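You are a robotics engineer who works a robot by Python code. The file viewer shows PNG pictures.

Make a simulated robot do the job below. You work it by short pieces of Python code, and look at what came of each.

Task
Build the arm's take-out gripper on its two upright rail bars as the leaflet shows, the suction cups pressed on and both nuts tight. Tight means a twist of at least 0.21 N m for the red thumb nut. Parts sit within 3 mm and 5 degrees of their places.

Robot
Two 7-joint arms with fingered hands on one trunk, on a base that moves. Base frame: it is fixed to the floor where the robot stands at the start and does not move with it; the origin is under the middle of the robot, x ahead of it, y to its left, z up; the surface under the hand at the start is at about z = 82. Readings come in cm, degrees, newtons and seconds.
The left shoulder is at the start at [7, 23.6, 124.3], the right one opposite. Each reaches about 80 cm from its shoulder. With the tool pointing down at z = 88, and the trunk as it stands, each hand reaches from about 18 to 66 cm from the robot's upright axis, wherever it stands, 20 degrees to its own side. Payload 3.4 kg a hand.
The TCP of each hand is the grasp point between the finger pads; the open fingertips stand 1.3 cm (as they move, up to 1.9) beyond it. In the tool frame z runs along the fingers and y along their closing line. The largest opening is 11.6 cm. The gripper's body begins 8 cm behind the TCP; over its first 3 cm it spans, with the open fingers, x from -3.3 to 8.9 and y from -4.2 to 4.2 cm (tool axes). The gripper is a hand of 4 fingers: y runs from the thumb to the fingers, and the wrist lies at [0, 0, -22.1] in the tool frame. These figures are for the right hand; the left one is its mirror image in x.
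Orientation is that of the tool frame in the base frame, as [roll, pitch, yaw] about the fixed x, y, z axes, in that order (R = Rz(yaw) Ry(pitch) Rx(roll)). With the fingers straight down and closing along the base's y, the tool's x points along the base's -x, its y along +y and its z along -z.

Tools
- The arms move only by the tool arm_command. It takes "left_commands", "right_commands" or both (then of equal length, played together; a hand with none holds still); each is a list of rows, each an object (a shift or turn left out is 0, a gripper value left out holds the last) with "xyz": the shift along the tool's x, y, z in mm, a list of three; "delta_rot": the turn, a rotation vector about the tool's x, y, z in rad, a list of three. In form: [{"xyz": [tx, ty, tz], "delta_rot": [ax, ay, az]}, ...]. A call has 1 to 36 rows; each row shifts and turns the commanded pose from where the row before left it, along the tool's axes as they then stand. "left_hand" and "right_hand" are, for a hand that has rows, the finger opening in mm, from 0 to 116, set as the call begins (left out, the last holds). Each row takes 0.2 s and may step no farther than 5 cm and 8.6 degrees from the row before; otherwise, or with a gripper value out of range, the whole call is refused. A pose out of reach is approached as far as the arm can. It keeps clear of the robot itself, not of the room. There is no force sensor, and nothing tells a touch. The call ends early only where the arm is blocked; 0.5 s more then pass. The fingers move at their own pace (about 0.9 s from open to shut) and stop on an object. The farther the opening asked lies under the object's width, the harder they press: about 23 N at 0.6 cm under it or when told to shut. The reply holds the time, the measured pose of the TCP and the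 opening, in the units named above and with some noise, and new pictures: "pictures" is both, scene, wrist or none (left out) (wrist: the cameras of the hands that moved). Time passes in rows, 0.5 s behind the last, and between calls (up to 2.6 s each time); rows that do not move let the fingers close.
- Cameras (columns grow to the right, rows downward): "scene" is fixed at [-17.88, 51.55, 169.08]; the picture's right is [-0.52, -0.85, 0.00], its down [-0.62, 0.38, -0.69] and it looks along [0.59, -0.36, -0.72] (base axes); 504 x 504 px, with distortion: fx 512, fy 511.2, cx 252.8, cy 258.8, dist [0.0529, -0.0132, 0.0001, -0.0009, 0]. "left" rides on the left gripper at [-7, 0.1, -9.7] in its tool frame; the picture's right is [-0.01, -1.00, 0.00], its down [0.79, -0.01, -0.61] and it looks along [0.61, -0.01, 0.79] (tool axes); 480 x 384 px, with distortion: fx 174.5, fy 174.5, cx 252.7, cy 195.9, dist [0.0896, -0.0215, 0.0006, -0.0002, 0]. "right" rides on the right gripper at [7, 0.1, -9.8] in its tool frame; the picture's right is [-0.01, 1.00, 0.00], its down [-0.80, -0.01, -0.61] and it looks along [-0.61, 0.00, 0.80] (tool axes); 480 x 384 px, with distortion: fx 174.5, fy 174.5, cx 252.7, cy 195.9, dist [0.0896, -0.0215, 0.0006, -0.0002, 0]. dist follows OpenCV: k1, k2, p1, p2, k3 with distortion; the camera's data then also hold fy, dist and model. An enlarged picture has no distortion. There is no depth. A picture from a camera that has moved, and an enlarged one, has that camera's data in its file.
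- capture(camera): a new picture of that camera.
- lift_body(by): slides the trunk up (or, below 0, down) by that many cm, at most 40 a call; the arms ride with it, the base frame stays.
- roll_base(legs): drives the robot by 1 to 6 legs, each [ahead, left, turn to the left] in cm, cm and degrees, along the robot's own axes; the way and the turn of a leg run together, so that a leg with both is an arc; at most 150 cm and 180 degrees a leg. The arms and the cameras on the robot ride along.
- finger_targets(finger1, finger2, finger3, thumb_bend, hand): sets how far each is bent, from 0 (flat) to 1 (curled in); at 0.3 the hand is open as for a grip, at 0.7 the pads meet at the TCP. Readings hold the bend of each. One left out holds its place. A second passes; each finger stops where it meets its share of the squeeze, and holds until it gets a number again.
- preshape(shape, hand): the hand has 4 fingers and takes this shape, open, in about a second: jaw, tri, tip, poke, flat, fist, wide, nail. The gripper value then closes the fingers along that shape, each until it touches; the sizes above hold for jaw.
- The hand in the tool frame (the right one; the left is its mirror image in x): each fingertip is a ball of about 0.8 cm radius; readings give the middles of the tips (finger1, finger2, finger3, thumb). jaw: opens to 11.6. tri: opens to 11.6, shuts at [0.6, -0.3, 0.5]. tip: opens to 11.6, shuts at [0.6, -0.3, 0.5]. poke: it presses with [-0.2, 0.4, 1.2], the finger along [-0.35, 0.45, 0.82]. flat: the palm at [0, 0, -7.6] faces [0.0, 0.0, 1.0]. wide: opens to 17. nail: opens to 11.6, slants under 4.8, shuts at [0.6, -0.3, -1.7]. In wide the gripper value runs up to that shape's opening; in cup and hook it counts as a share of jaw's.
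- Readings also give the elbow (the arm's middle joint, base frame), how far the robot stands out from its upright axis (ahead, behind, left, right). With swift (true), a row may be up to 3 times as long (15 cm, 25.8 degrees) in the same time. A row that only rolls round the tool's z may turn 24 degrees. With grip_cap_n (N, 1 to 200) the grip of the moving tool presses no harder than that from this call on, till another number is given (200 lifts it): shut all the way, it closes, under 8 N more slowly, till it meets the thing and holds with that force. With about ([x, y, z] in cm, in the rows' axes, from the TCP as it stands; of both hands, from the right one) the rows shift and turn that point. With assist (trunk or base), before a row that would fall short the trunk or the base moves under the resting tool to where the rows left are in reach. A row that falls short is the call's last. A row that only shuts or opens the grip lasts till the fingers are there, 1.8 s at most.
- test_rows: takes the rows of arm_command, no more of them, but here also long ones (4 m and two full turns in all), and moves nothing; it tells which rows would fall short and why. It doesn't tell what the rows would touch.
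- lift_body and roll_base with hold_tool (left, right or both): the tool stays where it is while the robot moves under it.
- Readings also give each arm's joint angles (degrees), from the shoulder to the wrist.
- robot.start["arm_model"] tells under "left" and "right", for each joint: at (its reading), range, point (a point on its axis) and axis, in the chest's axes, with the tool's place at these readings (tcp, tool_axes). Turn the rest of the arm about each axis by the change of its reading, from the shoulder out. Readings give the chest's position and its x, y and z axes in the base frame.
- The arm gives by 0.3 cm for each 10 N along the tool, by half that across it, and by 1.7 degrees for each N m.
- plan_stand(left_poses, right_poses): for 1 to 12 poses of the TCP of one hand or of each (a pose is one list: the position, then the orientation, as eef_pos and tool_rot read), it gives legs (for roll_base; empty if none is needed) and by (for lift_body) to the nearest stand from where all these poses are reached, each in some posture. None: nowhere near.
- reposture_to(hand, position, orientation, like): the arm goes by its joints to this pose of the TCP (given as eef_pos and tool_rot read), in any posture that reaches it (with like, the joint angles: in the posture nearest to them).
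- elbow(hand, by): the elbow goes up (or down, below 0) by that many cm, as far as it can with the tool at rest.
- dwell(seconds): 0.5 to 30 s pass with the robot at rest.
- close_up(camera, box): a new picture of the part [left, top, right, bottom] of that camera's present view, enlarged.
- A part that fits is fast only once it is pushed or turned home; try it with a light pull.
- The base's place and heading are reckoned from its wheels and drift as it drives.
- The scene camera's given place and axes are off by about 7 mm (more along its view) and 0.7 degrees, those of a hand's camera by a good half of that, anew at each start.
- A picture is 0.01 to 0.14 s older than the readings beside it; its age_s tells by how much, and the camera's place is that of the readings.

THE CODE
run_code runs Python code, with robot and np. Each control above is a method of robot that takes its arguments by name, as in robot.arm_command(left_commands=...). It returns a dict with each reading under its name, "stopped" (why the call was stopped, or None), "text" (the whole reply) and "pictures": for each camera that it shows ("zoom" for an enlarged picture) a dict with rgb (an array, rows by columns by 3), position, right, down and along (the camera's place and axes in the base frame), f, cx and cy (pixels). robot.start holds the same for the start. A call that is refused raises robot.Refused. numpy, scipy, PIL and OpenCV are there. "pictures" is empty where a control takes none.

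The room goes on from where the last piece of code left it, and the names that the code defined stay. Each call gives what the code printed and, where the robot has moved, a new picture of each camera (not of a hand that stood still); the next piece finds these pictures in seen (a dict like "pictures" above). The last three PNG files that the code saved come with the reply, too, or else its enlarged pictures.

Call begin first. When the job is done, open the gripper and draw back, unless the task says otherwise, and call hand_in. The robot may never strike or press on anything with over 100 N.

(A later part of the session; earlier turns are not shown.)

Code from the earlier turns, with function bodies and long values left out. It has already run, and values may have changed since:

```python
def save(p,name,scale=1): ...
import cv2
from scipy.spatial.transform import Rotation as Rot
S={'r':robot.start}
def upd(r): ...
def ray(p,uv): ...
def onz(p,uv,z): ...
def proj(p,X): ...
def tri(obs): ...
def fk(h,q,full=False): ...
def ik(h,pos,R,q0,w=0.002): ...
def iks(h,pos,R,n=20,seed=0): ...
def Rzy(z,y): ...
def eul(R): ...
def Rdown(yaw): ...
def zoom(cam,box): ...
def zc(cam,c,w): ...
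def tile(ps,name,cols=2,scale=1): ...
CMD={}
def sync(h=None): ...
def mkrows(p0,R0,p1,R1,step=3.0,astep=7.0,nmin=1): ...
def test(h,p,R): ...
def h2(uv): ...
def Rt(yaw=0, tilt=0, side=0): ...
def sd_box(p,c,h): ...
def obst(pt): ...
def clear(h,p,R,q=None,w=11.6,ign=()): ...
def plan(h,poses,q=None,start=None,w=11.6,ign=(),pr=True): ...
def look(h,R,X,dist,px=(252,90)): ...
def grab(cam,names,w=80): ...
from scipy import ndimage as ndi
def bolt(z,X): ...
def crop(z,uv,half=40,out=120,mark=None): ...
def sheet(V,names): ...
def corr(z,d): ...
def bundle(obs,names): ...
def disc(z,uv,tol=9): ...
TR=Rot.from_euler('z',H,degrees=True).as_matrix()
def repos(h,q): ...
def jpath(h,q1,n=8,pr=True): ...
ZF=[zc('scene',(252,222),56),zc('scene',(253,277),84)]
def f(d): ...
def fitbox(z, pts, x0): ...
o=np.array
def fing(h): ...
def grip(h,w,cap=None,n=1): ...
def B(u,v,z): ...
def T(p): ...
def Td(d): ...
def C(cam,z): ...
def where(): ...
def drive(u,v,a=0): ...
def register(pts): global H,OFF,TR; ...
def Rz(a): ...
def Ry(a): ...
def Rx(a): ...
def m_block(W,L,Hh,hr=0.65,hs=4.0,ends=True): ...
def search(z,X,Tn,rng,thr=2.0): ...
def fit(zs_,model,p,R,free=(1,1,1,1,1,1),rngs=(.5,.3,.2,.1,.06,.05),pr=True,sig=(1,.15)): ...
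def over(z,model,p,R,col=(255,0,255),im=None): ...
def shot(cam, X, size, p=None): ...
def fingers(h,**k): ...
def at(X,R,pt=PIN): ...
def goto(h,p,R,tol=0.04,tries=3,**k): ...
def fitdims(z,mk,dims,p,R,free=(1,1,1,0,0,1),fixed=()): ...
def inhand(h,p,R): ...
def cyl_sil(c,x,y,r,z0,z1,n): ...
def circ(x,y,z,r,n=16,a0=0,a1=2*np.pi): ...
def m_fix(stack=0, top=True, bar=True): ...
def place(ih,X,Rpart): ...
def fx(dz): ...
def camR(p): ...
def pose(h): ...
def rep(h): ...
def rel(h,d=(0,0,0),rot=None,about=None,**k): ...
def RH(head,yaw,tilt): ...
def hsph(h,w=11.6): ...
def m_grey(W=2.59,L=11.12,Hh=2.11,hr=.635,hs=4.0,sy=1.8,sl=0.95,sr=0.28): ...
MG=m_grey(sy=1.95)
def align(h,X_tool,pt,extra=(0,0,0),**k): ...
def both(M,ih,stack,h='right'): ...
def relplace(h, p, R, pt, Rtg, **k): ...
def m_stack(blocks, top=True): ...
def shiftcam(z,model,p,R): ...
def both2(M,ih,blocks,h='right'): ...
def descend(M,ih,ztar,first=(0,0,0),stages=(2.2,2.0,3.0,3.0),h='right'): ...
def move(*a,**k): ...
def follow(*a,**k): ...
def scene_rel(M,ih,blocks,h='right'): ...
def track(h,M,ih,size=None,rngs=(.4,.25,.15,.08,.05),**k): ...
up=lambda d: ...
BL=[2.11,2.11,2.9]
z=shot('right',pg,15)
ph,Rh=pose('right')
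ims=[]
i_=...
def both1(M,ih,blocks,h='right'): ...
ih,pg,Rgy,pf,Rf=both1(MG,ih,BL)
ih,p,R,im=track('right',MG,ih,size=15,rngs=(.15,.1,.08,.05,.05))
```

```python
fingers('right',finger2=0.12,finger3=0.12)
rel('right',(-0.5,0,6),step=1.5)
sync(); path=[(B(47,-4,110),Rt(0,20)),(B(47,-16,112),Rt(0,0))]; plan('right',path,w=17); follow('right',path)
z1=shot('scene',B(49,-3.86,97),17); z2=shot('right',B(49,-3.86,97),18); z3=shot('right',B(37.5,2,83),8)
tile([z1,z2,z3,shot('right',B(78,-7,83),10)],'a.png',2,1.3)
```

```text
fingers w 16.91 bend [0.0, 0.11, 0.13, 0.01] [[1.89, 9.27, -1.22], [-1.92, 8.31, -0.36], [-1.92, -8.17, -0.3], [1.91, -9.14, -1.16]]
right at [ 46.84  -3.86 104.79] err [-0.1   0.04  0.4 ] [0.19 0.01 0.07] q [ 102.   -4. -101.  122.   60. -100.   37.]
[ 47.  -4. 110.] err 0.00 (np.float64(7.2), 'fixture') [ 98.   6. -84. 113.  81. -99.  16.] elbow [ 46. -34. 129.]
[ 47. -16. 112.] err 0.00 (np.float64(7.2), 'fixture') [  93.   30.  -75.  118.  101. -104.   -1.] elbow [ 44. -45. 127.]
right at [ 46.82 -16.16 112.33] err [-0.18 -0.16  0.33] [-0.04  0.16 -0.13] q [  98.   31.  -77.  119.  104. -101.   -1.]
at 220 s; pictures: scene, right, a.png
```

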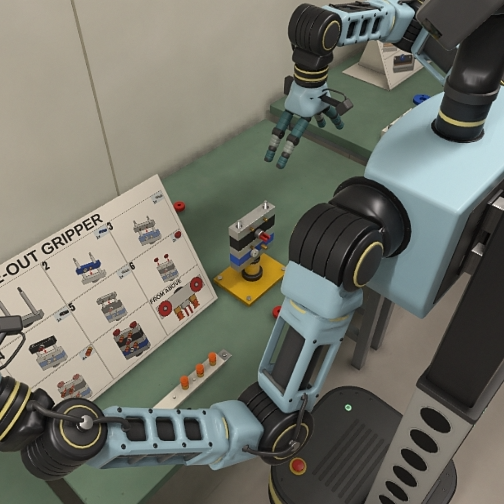

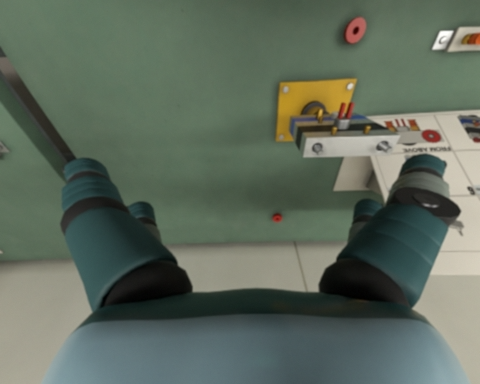

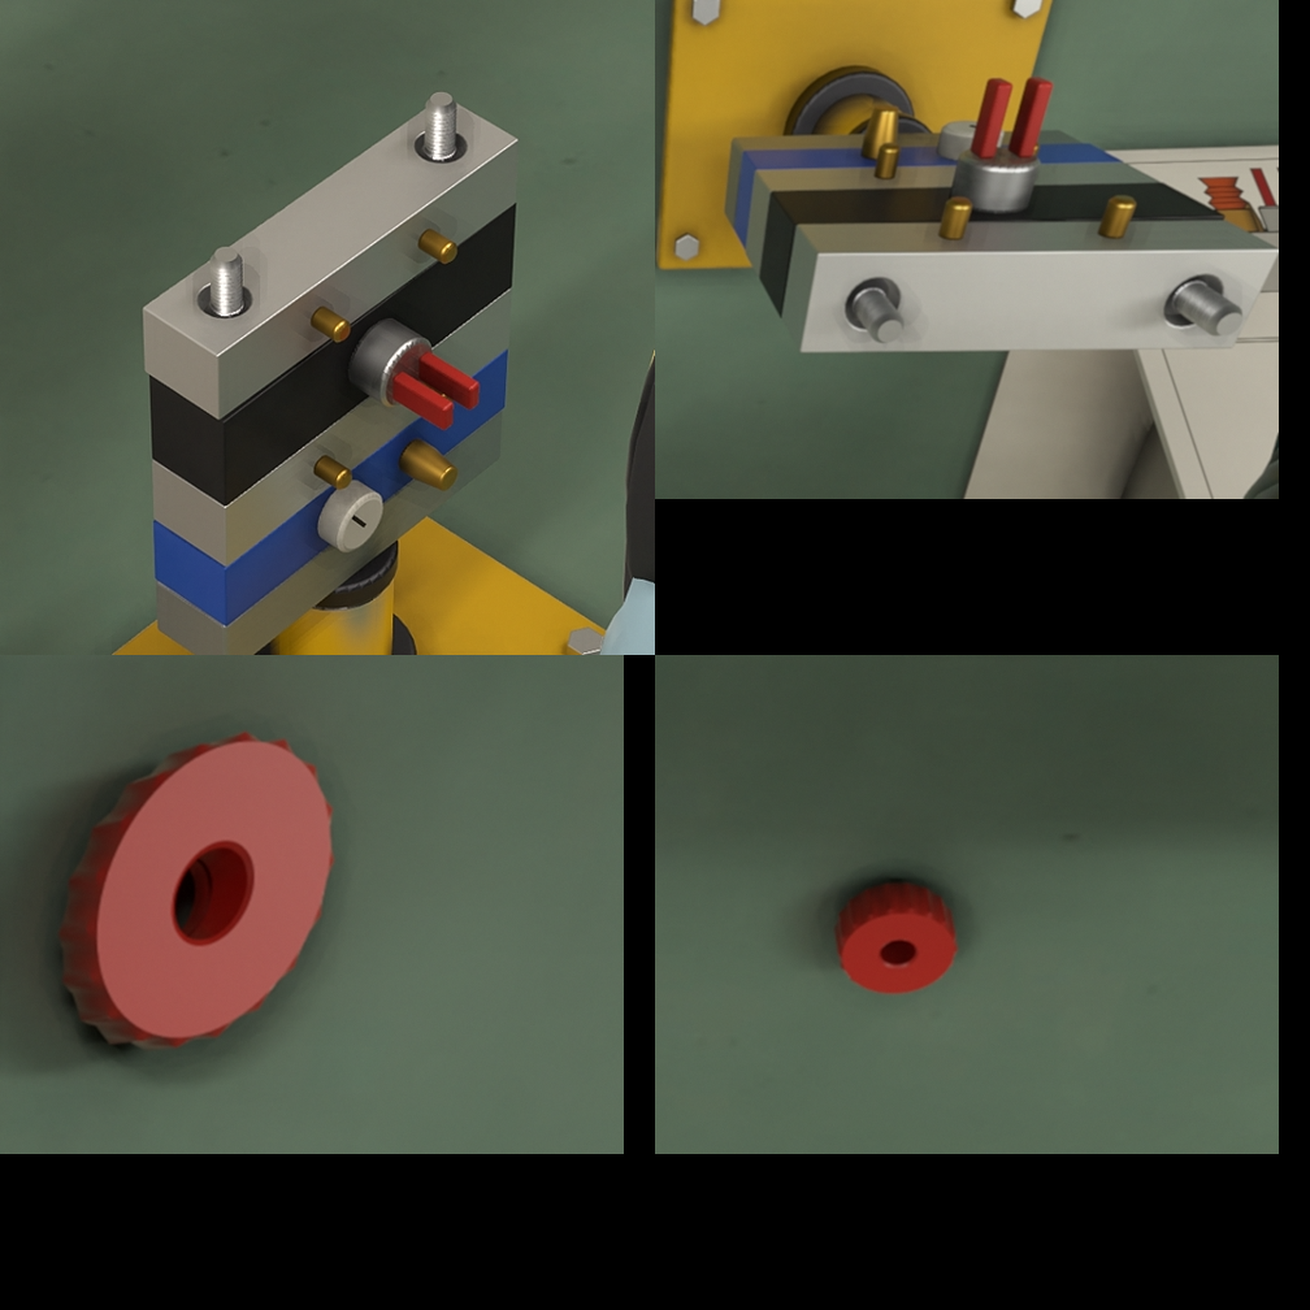

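```python
z4=shot('right',B(78,-7,83),10)
sc3=C('scene',robot.start['pictures']['scene'])
print(T(onz(z3,(213/1.3,(893-655)/1.3),83.6)), T(onz(z4,((898-655)/1.3,(952-655)/1.3),83.6)))
pn=onz(z3,(213/1.3,(893-655)/1.3),83.6)
for yaw in(0,45,90):
    print(yaw); path=[(B(38,-10,108),Rt(yaw/2,0)),(pn+[0,0,18],Rt(yaw,0)),(pn+[0,0,6],Rt(yaw,0)),(pn,Rt(yaw,0))]
    plan('right',path,w=5,ign=('table',))
    rows=[];p0,R0=CMD['right']
    for p,R in path: rows+=mkrows(p0,R0,p,R,15,30);p0,R0=p,R
    print(robot.test_rows(right_commands=rows)['text'].split('\n')[0])
```

```text
[37.33  0.31 83.59] [78.78 -8.97 83.59]
0
[ 38. -10. 108.] err 0.00 (np.float64(7.3), 'fixture') [ 96.  17. -82. 127. 101. -95.  20.] elbow [ 46. -39. 127.]
[ 37.33   0.31 101.59] err 0.00 (np.float64(7.4), 'fixture') [ 92.  -5. -91. 108.  91. -88.  22.] elbow [ 46. -29. 125.]
[37.33  0.31 89.59] err 0.00 (np.float64(3.5), 'fixture') [  82.   -7. -107.  102.   78.  -77.   21.] elbow [ 45. -28. 119.]
[37.33  0.31 83.59] err 0.00 (np.float64(2.9), 'fixture') [  76.   -8. -113.   96.   73.  -71.   20.] elbow [ 44. -27. 116.]
every row is in reach
45
[ 38. -10. 108.] err 0.00 (np.float64(7.6), 'fixture') [ 94.  17. -81. 127. 100. -96.  -3.] elbow [ 46. -39. 127.]
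[ 37.33   0.31 101.59] err 0.00 (np.float64(5.5), 'fixture') [ 90.  -5. -90. 108.  90. -90. -23.] elbow [ 46. -29. 124.]
[37.33  0.31 89.59] err 0.00 (np.float64(5.0), 'fixture') [  80.   -6. -106.  102.   77.  -78.  -24.] elbow [ 45. -28. 119.]
[37.33  0.31 83.59] err 0.00 (np.float64(4.2), 'fixture') [  74.   -8. -112.   96.   72.  -72.  -26.] elbow [ 44. -28. 116.]
every row is in reach
90
[ 38. -10. 108.] err 0.00 (np.float64(7.4), 'fixture') [ 93.  17. -80. 127.  99. -97. -25.] elbow [ 46. -39. 126.]
[ 37.33   0.31 101.59] err 0.00 (np.float64(5.7), 'fixture') [ 89.  -5. -90. 108.  89. -91. -68.] elbow [ 46. -29. 123.]
[37.33  0.31 89.59] err 0.00 (np.float64(5.3), 'fixture') [  79.   -6. -105.  102.   76.  -79.  -69.] elbow [ 45. -28. 118.]
[37.33  0.31 83.59] err 0.00 (np.float64(4.1), 'fixture') [  73.   -7. -111.   96.   71.  -73.  -71.] elbow [ 44. -28. 115.]
every row is in reach
at 220 s; pictures: scene, 714_zoom.png
```

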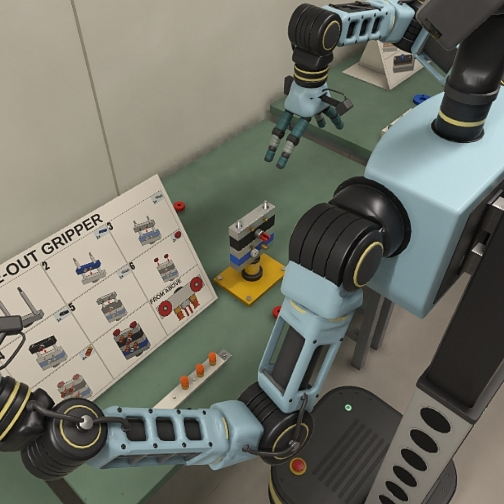

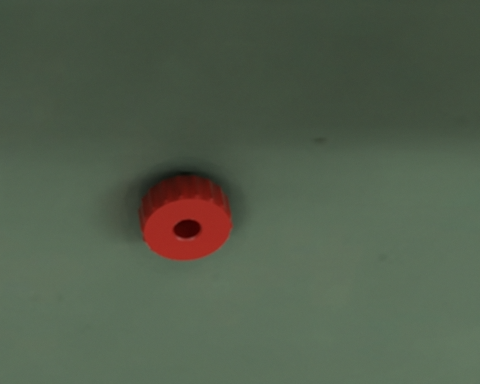

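```python
_ob=obst
def obst(pt):
    d=_ob(pt); d['front']=sd_box(pt,(46.2,-3.86,96),(1.8,2.9,4.5)); return d
upd(robot.preshape(shape='jaw',hand='right')); grip('right',60)
path=[(B(37,-12,110),Rt(0,0)),(pn+[0,0,22],Rt(0,0)),(pn+[0,0,5],Rt(0,0))]
sync(); plan('right',path,w=6); follow('right',path)
z1=shot('right',pn,6)
def m_nut(r=1.37,hr=0.45,hh=1.0,rk=1.45):
    # origin: centre of the top face
    def g(c):
        a=np.arctan2(c[1],c[0]); E=circ(0,0,0,hr,20)+circ(0,0,0,r,36)
        return E
    return g
MN=m_nut()
pn,_=fit([z1],MN,pn,TR.copy(),free=(1,1,0,0,0,0),rngs=(.5,.3,.2,.1,.06))
d,pn,_=fitdims(z1,m_nut,[1.37,.45],pn,TR.copy(),free=(1,1,0,0,0,0))
save(over(z1,m_nut(*d),pn,TR),'a.png',2)
```

```text
jaw w 5.79 bend [0.5, 0.5, 0.5, 0.49] [[1.92, 3.63, 0.4], [-1.93, 3.71, 0.44], [-1.81, -3.71, 0.43], [1.89, -3.64, 0.36]]
[ 37. -12. 110.] err 0.00 (np.float64(8.6), 'fixture') [ 98.  21. -79. 130. 105. -96.  20.] elbow [ 45. -41. 128.]
[ 37.33   0.31 105.59] err 0.00 (np.float64(6.0), 'front') [ 96.  -5. -87. 107.  97. -91.  21.] elbow [ 46. -29. 127.]
[37.33  0.31 88.59] err 0.00 (np.float64(1.4), 'front') [  82.   -7. -109.  101.   79.  -74.   21.] elbow [ 45. -28. 119.]
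right at [37.32  0.27 88.47] err [-0.01 -0.04 -0.12] [ 0.01  0.19 -0.06] q [  82.   -7. -108.  102.   78.  -75.   22.]
fit [37.3   0.26 83.59] rpy [0. 0. 0.] med res 0.017 inl 0.69 55
dims [1.41 0.48] [37.32  0.23 83.59] [0. 0. 0.] med 0.009
at 225 s; pictures: scene, right, a.png
```

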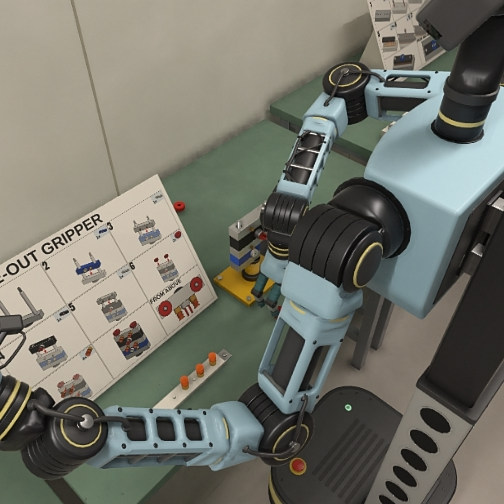

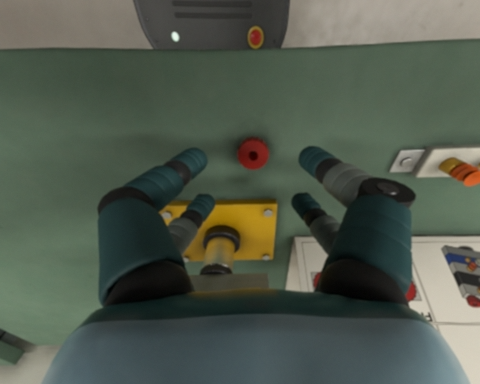

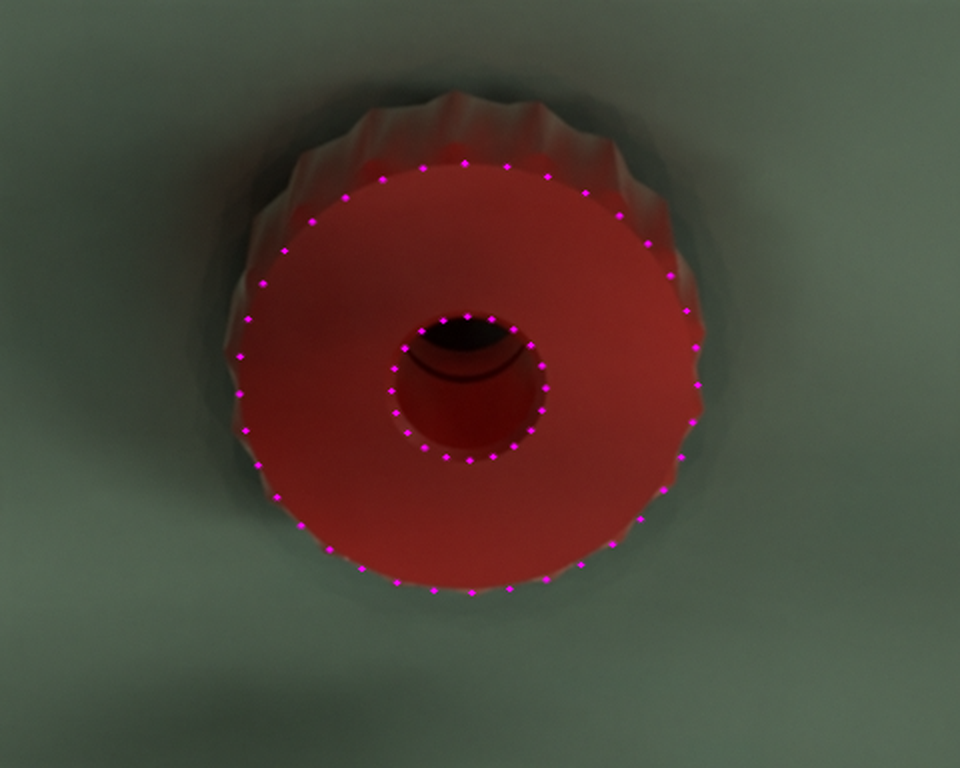

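```python
c1=proj(z1,pn)[0]
X,e=tri([(z1,c1),(z3,(213/1.3,(893-655)/1.3))]); print(T(X),e)
zf=C('scene',ZF[1]); X2,e=tri([(z1,c1),(zf,(915-504,457))]); print(T(X2),e)
# knurl depth: front rib top and bottom
top=onz(z1,(460/2,146/2),X[2]); o_,v=ray(z1,(458/2,93/2)); s=np.linalg.norm((top-o_)[:2])/np.linalg.norm(v[:2]); print('rib r',np.linalg.norm((top-onz(z1,c1,X[2]))[:2]),'knurl depth',X[2]-(o_+v*s)[2])
for uv in[(465,380),(463,352)]:
    far=onz(z1,(469/2,452/2),X[2]); o_,v=ray(z1,(uv[0]/2,uv[1]/2)); s=np.linalg.norm((far-o_)[:2])/np.linalg.norm(v[:2]); print('bore depth',X[2]-(o_+v*s)[2])
```

```text
[37.31  0.26 83.65] [0.04, 0.04]
[37.35  0.23 83.47] [0.02, 0.02]
rib r 1.5089294019733621 knurl depth 0.9179588223263693
bore depth 1.0666948078891778
bore depth 1.512078621781768
at 225 s; pictures: none, as the robot has not moved
```

```python
MN=m_nut(1.41,0.475)
def nut_track(h,X,size=6,free=(1,1,0,0,0,0),R=None,rngs=(.3,.2,.1,.06,.04)):
    z=shot(h,X,size); p,R=fit([z],MN,X,TR.copy() if R is None else R,free=free,rngs=rngs); ih=inhand(h,p,R); print('  in hand',ih[0]); return ih,p,R,over(z,MN,p,R)
ih=inhand('right',pn,TR); print(ih[0])
align('right',ih[0],(0,0,1.2),w=42,step=1.2)
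ih,pn,_,i1=nut_track('right',pn)
align('right',ih[0],(0,0,0.03),step=0.4)
ih,pn,_,i1=nut_track('right',pn,size=8); fing('right')
assert np.abs(ih[0][:2]).max()<0.25
grip('right',0,cap=200)
ih,pn,_,i2=nut_track('right',pn,size=8)
tile([i1,i2],'a.png',2,1.5)
```

```text
[-0.01 -0.04  4.88]
right at [37.31  0.54 84.73] err [-0.04  0.27 -0.18] [-0.06  0.17 -0.06] q [  78.   -9. -112.   98.   75.  -72.   21.]
fit [37.36  0.42 83.59] rpy [0. 0. 0.] med res 0.007 inl 0.97 61
  in hand [-0.05 -0.12  1.14]
right at [37.32  0.34 83.67] err [-0.08  0.19 -0.13] [-0.01  0.12 -0.08] q [  77.   -9. -115.   96.   74.  -70.   21.]
fit [37.37  0.34 83.59] rpy [0. 0. 0.] med res 0.014 inl 0.88 60
  in hand [-0.05 -0.    0.08]
jaw w 4.14 bend [0.56, 0.56, 0.56, 0.56] [[1.84, 2.91, 0.52], [-1.87, 2.88, 0.51], [-1.92, -2.93, 0.57], [1.89, -2.95, 0.51]]
jaw w 0.19 bend [0.74, 0.74, 0.72, 0.76] [[1.83, 0.15, -0.02], [-1.84, -0.02, 0.05], [-1.87, -0.6, 0.28], [1.99, -0.17, 0.17]]
fit [37.52  0.05 83.59] rpy [0. 0. 0.] med res 0.011 inl 0.84 45
  in hand [-0.17 -0.29  0.05]
at 230 s; pictures: scene, right, a.png
```

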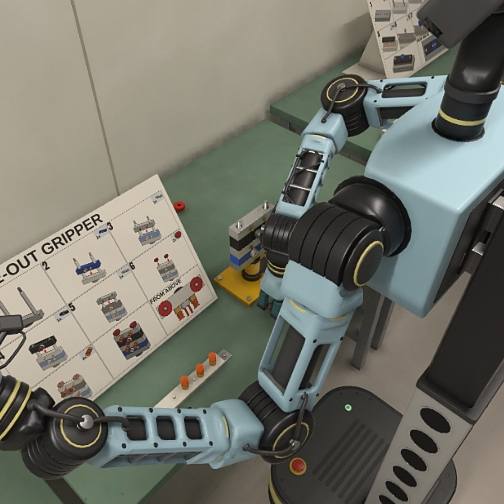

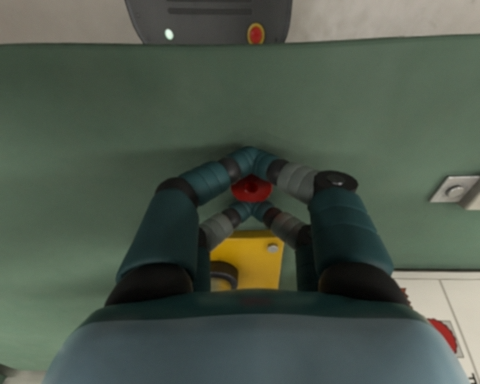

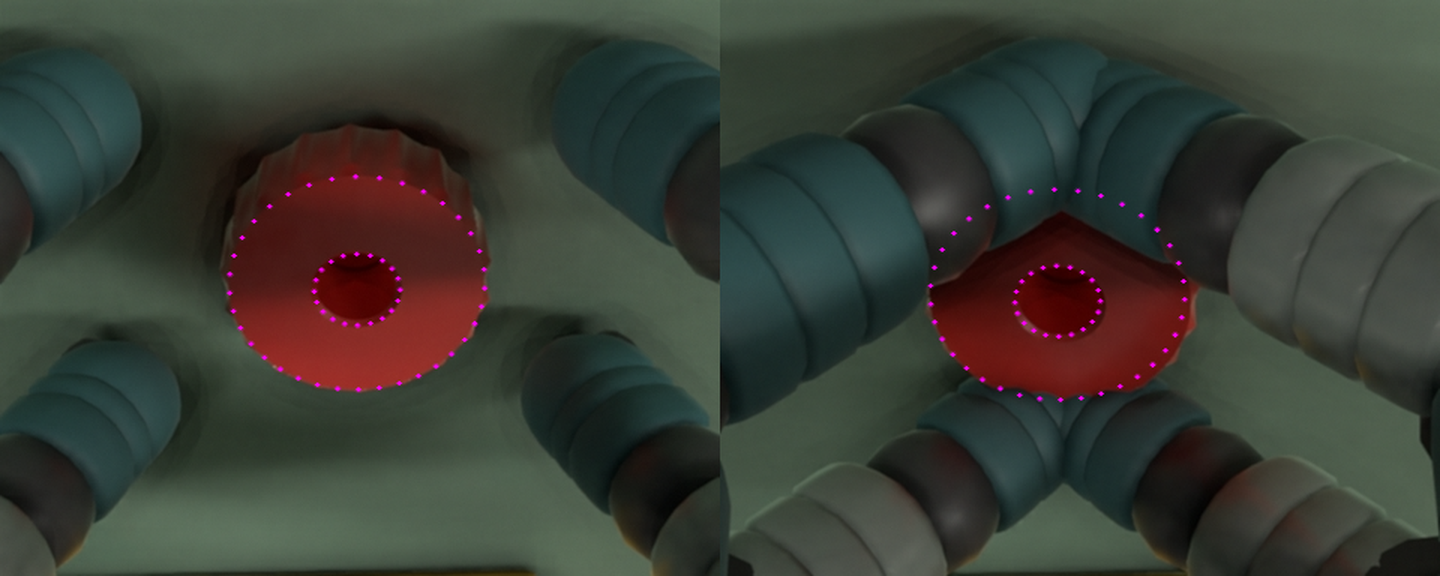

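```python
grip('right',30)
ih,pn,_,i1=nut_track('right',pn,size=8)
align('right',ih[0],(0,0,0.0),step=0.4)
ih,pn,_,i1=nut_track('right',pn,size=8)
ims=[i1]
for w in(14,8,4):
    grip('right',w); ih,pn,_,i2=nut_track('right',pn,size=8); ims.append(i2)
tile(ims,'a.png',2,1.3)
```

```text
jaw w 3.47 bend [0.55, 0.55, 0.6, 0.59] [[1.87, 2.85, 0.5], [-1.92, 2.92, 0.46], [-1.98, -2.27, 0.34], [1.95, -2.37, 0.51]]
fit [37.38  0.05 83.59] rpy [0. 0. 0.] med res 0.007 inl 0.80 20
  in hand [-0.02 -0.3   0.09]
right at [37.44  0.2  83.62] err [ 0.02  0.35 -0.1 ] [ 0.05  0.16 -0.14] q [  77.   -9. -115.   97.   74.  -69.   21.]
fit [37.45 -0.15 83.59] rpy [0. 0. 0.] med res 0.009 inl 0.95 21
  in hand [-0.01 -0.35  0.02]
jaw w 1.41 bend [0.61, 0.63, 0.64, 0.65] [[1.88, 1.97, 0.6], [-1.89, 1.78, 0.65], [-1.9, -1.63, 0.47], [1.79, -1.62, 0.55]]
fit [37.57 -0.32 83.59] rpy [0. 0. 0.] med res 0.006 inl 0.91 23
  in hand [-0.2  -0.69 -0.  ]
jaw w 0.54 bend [0.72, 0.72, 0.72, 0.68] [[1.94, 0.55, 0.24], [-1.89, 0.5, 0.19], [-1.85, -0.52, 0.15], [1.85, -0.8, 0.29]]
fit [37.75 -0.25 83.59] rpy [0. 0. 0.] med res 0.010 inl 0.81 26
  in hand [-0.39 -0.42  0.01]
jaw w 0.14 bend [0.71, 0.71, 0.71, 0.72] [[1.9, 0.68, 0.41], [-1.9, 0.62, 0.44], [-1.89, -0.51, 0.41], [1.89, -0.7, 0.47]]
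fit [37.64 -0.09 83.59] rpy [0. 0. 0.] med res 0.011 inl 0.75 28
  in hand [-0.27 -0.25  0.06]
at 238 s; pictures: scene, a.png
```

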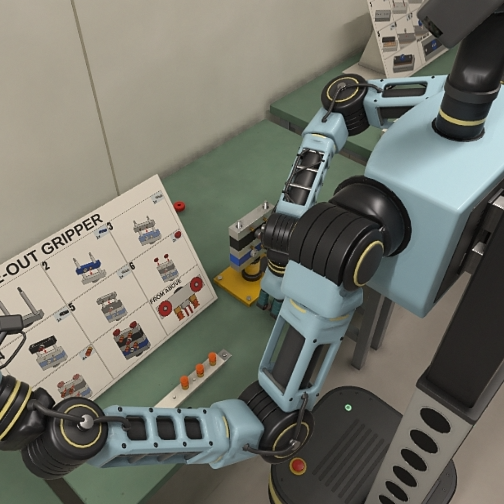

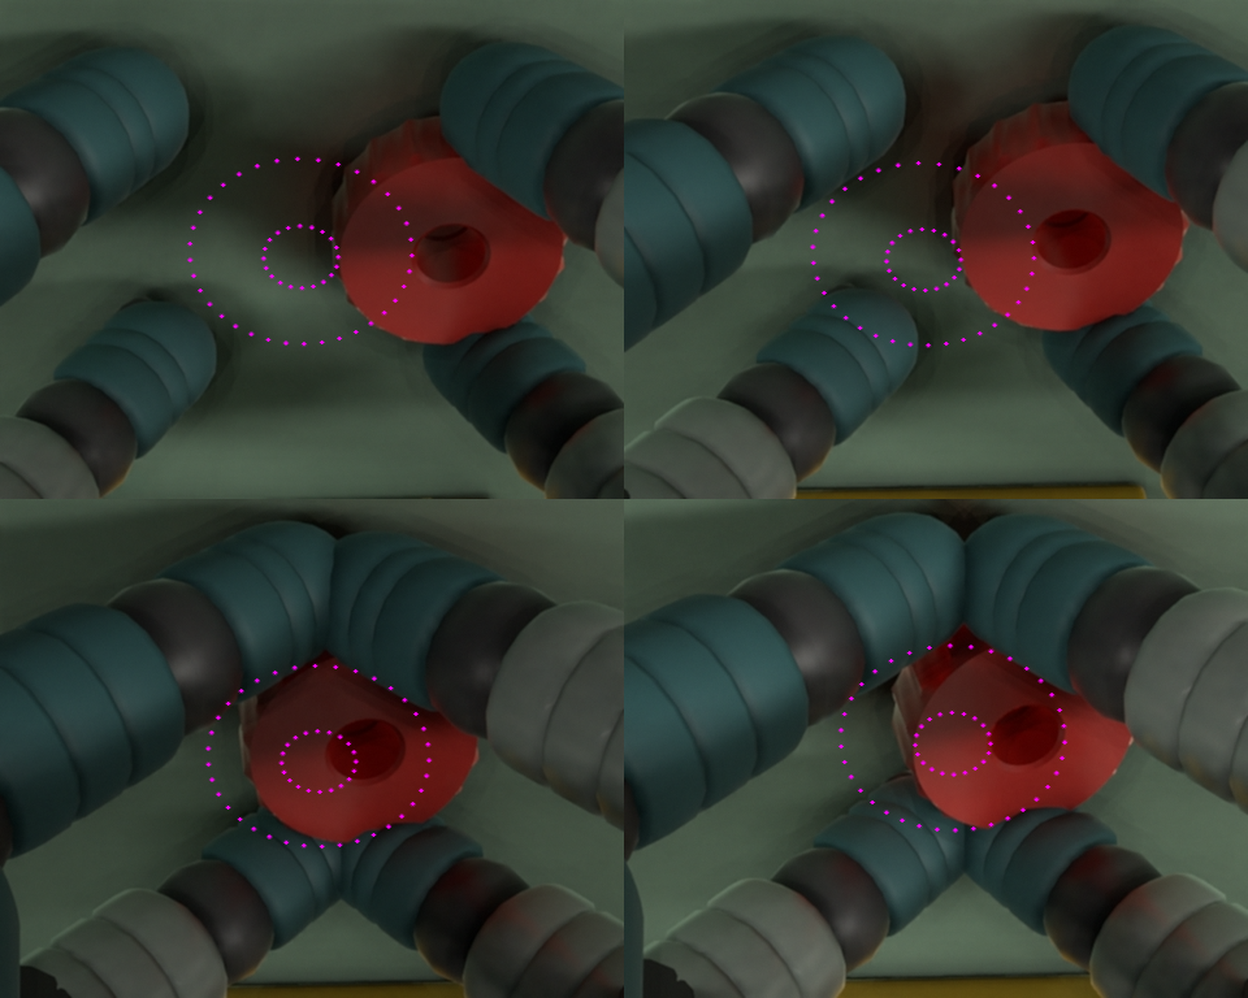

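```python
fingers('right',finger1=0.5,thumb_bend=0.5); a=shot('right',pn,10)
fingers('right',finger2=0.5,finger3=0.5); b=shot('right',pn,10)
tile([a,b],'a.png',2,1.5)
```

```text
fingers w 5.9 bend [0.5, 0.71, 0.71, 0.5] [[1.9, 3.66, 0.5], [-1.89, 0.7, 0.32], [-1.89, -0.51, 0.41], [1.86, -3.71, 0.35]]
fingers w 5.91 bend [0.5, 0.5, 0.51, 0.5] [[1.9, 3.66, 0.5], [-1.89, 3.6, 0.46], [-1.88, -3.62, 0.34], [1.86, -3.71, 0.35]]
at 240 s; pictures: scene, right, a.png
```

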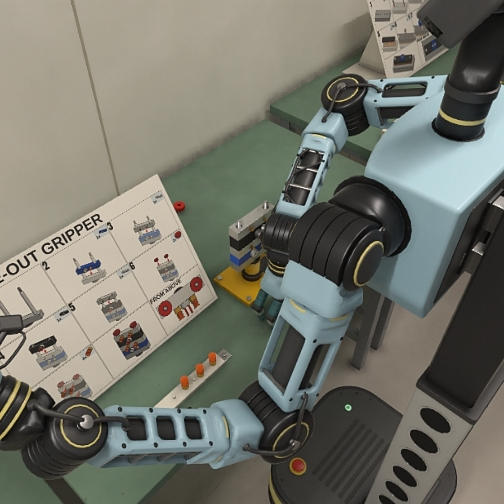

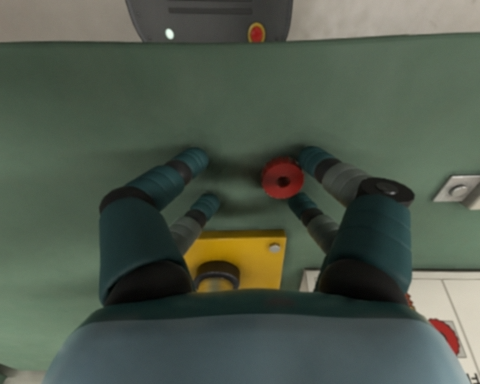

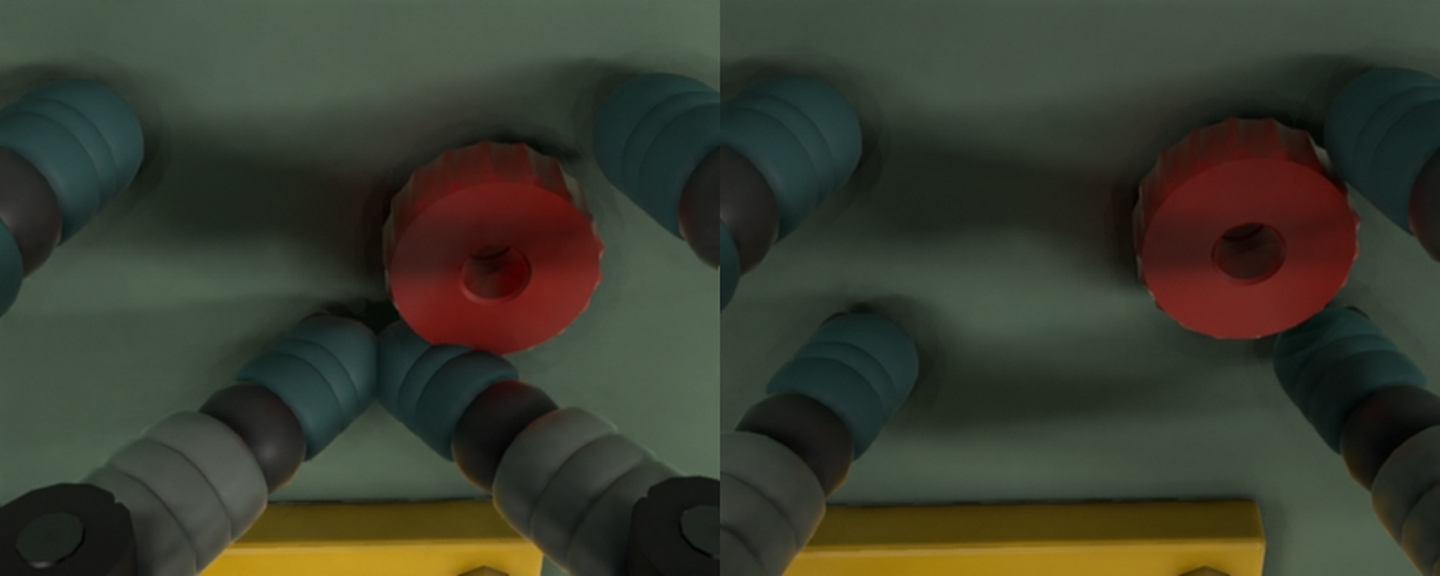

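```python
def red_center(z,zt):
    im=cv2.GaussianBlur(z['rgb'],(0,0),1.5).astype(float); m=(im[...,0]>1.6*im[...,1])&(im[...,0]>35)
    m=ndi.binary_fill_holes(ndi.binary_opening(m,iterations=2)); lab,n=ndi.label(m); k=1+np.argmax(ndi.sum(m,lab,range(1,n+1)))
    c=np.array(ndi.center_of_mass(lab==k))[::-1]; return onz(z,c,zt-0.5)+o([0,0,0.5])
fingers('right',finger1=0.44,finger2=0.44,finger3=0.44,thumb_bend=0.44)
rel('right',(0,0,2.5),step=0.8)
upd(robot.preshape(shape='jaw',hand='right')); grip('right',48)
pn=red_center(shot('right',pn,12),pn[2]); print(T(pn))
ih,pn,_,i1=nut_track('right',pn,size=8)
NP=o([1.9,0,0.0])
align('right',ih[0],NP,(0,0,1.8),step=1)
ih,pn,_,i1=nut_track('right',pn,size=8)
align('right',ih[0],NP,step=0.5)
ih,pn,_,i2=nut_track('right',pn,size=8)
tile([i1,i2],'a.png',2,1.5)
```

```text
fingers w 7.64 bend [0.44, 0.44, 0.44, 0.44] [[1.89, 4.62, 0.44], [-1.89, 4.48, 0.44], [-1.88, -4.57, 0.42], [1.84, -4.64, 0.38]]
right at [37.57  0.17 85.94] err [ 0.15  0.32 -0.28] [-0.04  0.08 -0.17] q [  80.   -8. -112.   99.   76.  -72.   21.]
jaw w 4.7 bend [0.54, 0.54, 0.54, 0.54] [[1.91, 3.15, 0.53], [-1.89, 3.1, 0.49], [-1.91, -3.26, 0.54], [1.89, -3.18, 0.48]]
[37.17  1.94 83.59]
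fit [37.18  2.1  83.59] rpy [0. 0. 0.] med res 0.008 inl 0.96 51
  in hand [0.42 1.93 2.34]
right at [38.9   2.09 85.31] err [-0.01  0.32 -0.36] [ 0.09  0.12 -0.09] q [  78.  -11. -111.   92.   77.  -72.   17.]
fit [37.14  2.2  83.59] rpy [0. 0. 0.] med res 0.007 inl 0.98 61
  in hand [1.75 0.1  1.72]
right at [39.15  2.27 83.82] err [ 0.09  0.39 -0.13] [ 0.12 -0.04 -0.06] q [  76.  -12. -113.   90.   76.  -70.   16.]
fit [37.19  2.17 83.59] rpy [0. 0. 0.] med res 0.009 inl 0.93 60
  in hand [ 1.96 -0.1   0.23]
at 248 s; pictures: scene, right, a.png
```

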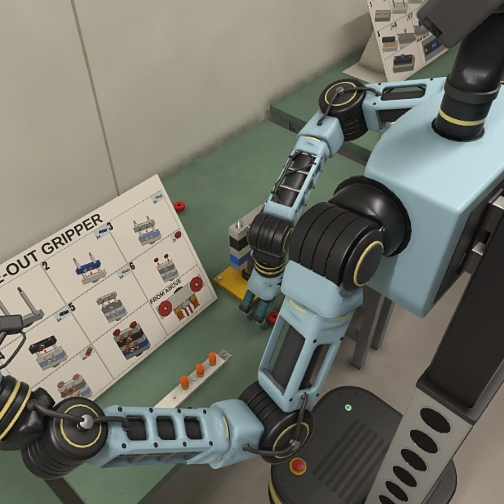

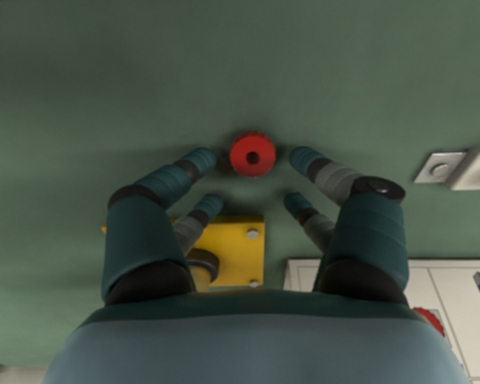

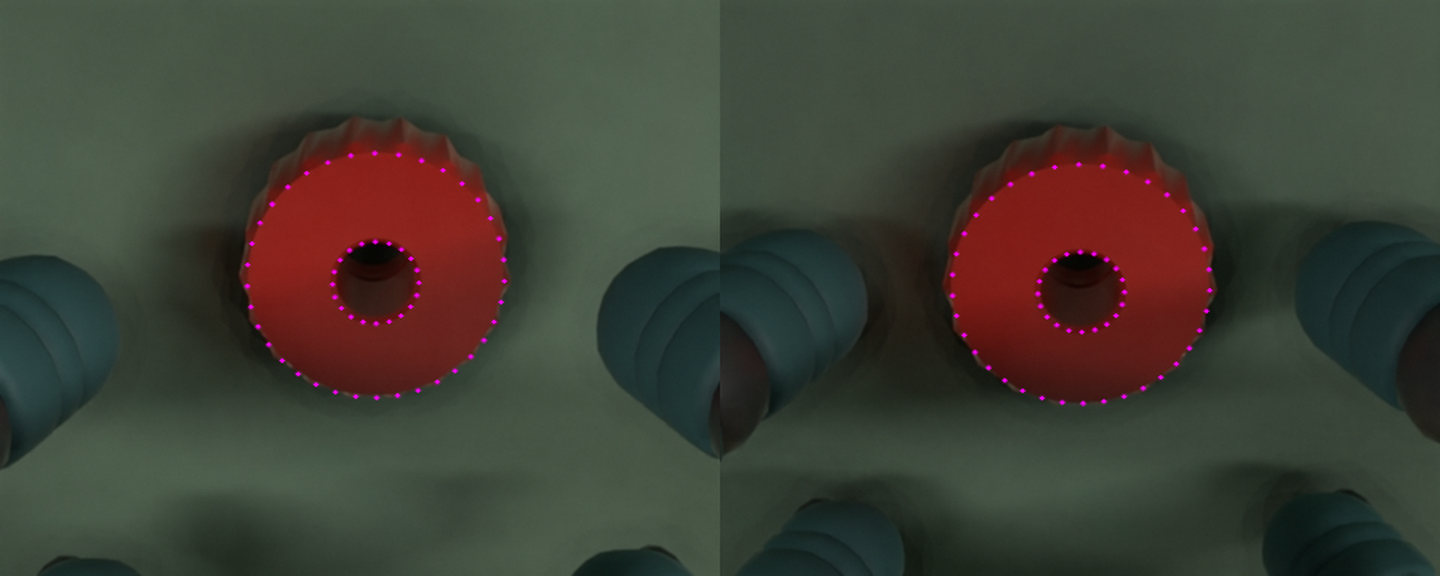

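```python
def draw_tips(h,z,im=None,r=0.8):
    im=z['rgb'].copy() if im is None else im; ph,Rh=pose(h)
    for t in S['r'][h+'_fingertips']:
        X=ph+Rh@o(t); v=X-z['position']; v/=np.linalg.norm(v); a=np.cross(v,[1,0,0.3]);a/=np.linalg.norm(a);b=np.cross(v,a)
        for q in proj(z,[X+r*(np.cos(s)*a+np.sin(s)*b) for s in np.linspace(0,6.28,30)]+[X]):
            cv2.circle(im,(int(q[0]*16),int(q[1]*16)),14,(255,255,0),-1,cv2.LINE_AA,4)
    return im
z=shot('right',pn+TR@o([1,0,0]),11)
ih_,p_,_,_=nut_track('right',pn,size=8,free=(1,1,1,0,0,0))
save(draw_tips('right',z,over(z,MN,pn,TR)),'a.png',2.2)
```

```text
fit [37.16  2.16 83.68] rpy [0. 0. 0.] med res 0.008 inl 0.97 62
  in hand [ 1.99 -0.11  0.14]
at 248 s; pictures: a.png
```

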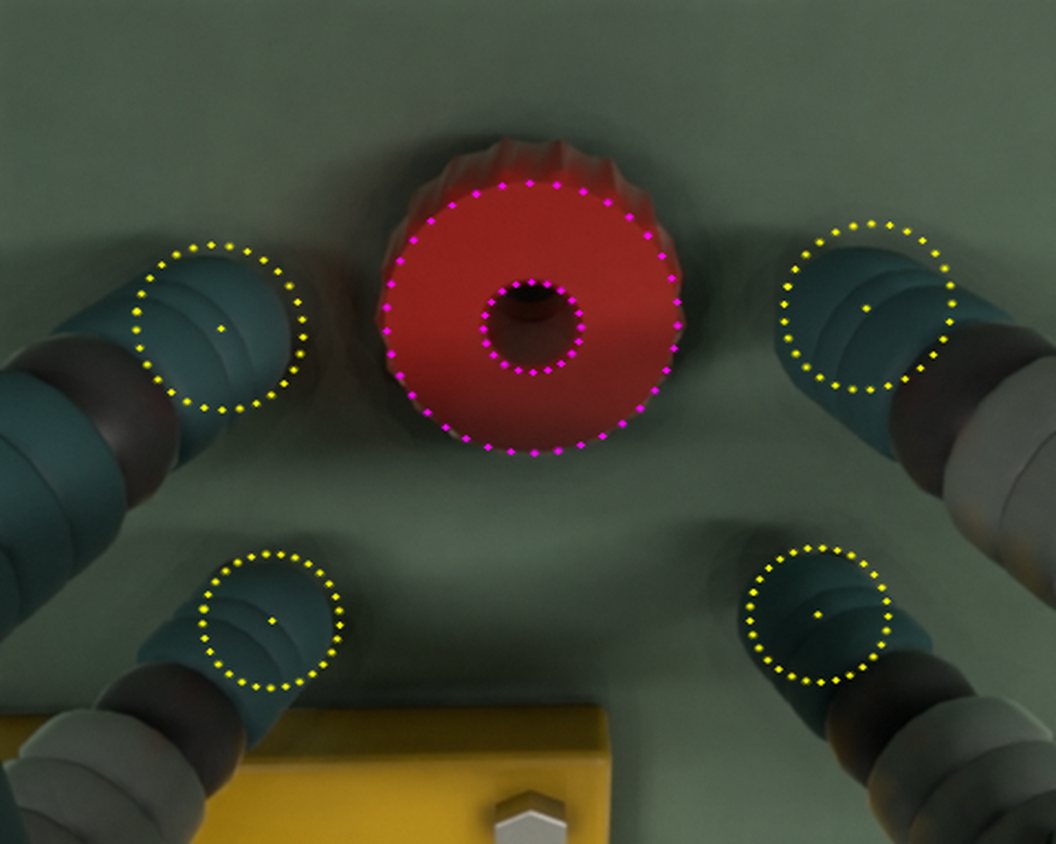

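```python
align('right',(0.15,-0.03,0.15),(0,0,0))
grip('right',33); a=draw_tips('right',shot('right',pn+TR@o([1,0,0]),11))
grip('right',0,cap=10); b=draw_tips('right',shot('right',pn+TR@o([1,0,0]),11))
ih,pn,_,i1=nut_track('right',pn,size=8,free=(1,1,1,0,0,0))
tile([a,b,i1],'a.png',3)
```

```text
right at [38.99  2.14 83.65] err [ 0.09  0.29 -0.15] [ 0.14 -0.07 -0.09] q [  76.  -12. -113.   90.   75.  -70.   17.]
jaw w 3.22 bend [0.6, 0.6, 0.6, 0.59] [[1.93, 2.28, 0.4], [-1.94, 2.14, 0.42], [-1.92, -2.22, 0.42], [1.93, -2.27, 0.39]]
jaw w 1.96 bend [0.6, 0.68, 0.68, 0.61] [[1.95, 2.16, 0.44], [-1.9, 1.06, 0.52], [-1.84, -1.08, 0.56], [1.95, -2.24, 0.46]]
fit [37.12  2.06 83.67] rpy [0. 0. 0.] med res 0.006 inl 0.98 62
  in hand [ 1.85 -0.07 -0.03]
at 250 s; pictures: scene, right, a.png
```

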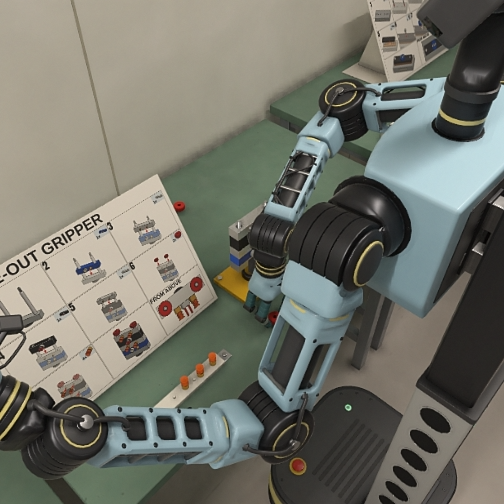

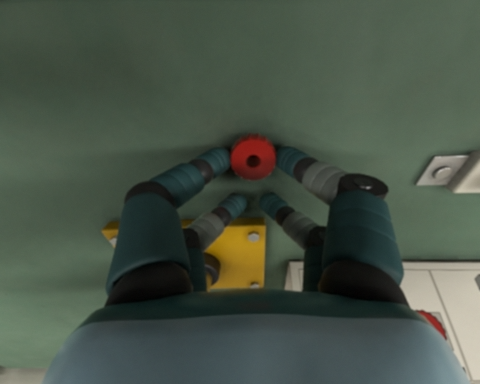

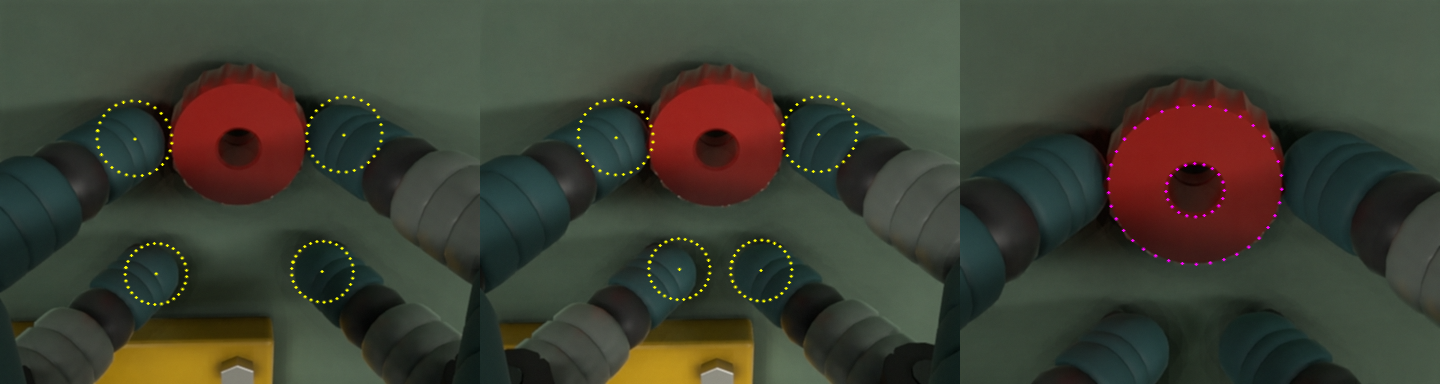

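```python
grip('right',0,cap=200,n=3)
ih,pn,_,i1=nut_track('right',pn,size=8,free=(1,1,1,0,0,0))
rel('right',(0,0,2),step=0.5); fing('right')
def m_nut3(r=1.41,hr=0.475):
    def g(c):
        E=circ(0,0,0,hr,20)+circ(0,0,0,r,36)
        a=np.arctan2(c[1],c[0])
        # ring inside the bore, far side
        for p,t in circ(0,0,-1.05,0.43,14,a+np.pi-1.0,a+np.pi+1.1):
            q=p+(c-p)*(1.05/(c[2]+1.05))
            if np.hypot(q[0],q[1])<0.38: E.append((p,t))
        return E
    return g
MN3=m_nut3()
def nut6(h,ih,size=6):
    ph,Rh=pose(h); X=ph+Rh@ih[0]; z=shot(h,X,size); p,R=fit([z],MN3,X,Rh@ih[1],free=(1,1,1,1,1,0),rngs=(.2,.1,.06,.04,.03),sig=(1,.3)); ih=inhand(h,p,R); print('  in hand',ih[0],'axis',ih[1][:,2].round(3)); return ih,p,R,over(z,MN3,p,R)
ih,pn,Rn,i2=nut6('right',ih)
tile([i1,i2],'a.png',2,1.5)
```

```text
jaw w 1.77 bend [0.62, 0.72, 0.72, 0.61] [[1.88, 1.95, 0.45], [-1.87, 0.52, 0.34], [-1.94, -0.49, 0.32], [1.91, -1.92, 0.3]]
fit [37.13  2.1  83.76] rpy [0. 0. 0.] med res 0.006 inl 0.91 56
  in hand [ 1.84 -0.02 -0.14]
right at [38.93  2.18 85.69] err [ 0.02  0.33 -0.11] [ 0.12 -0.05 -0.02] q [  78.  -11. -111.   93.   76.  -72.   17.]
jaw w 1.77 bend [0.62, 0.72, 0.72, 0.61] [[1.88, 1.95, 0.45], [-1.87, 0.52, 0.34], [-1.94, -0.49, 0.32], [1.91, -1.92, 0.3]]
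fit [37.11  2.16 85.78] rpy [-2.39 -0.51  0.09] med res 0.006 inl 0.98 66
  in hand [ 1.82 -0.02 -0.09] axis [ 0.01  0.04 -1.  ]
at 252 s; pictures: scene, right, a.png
```

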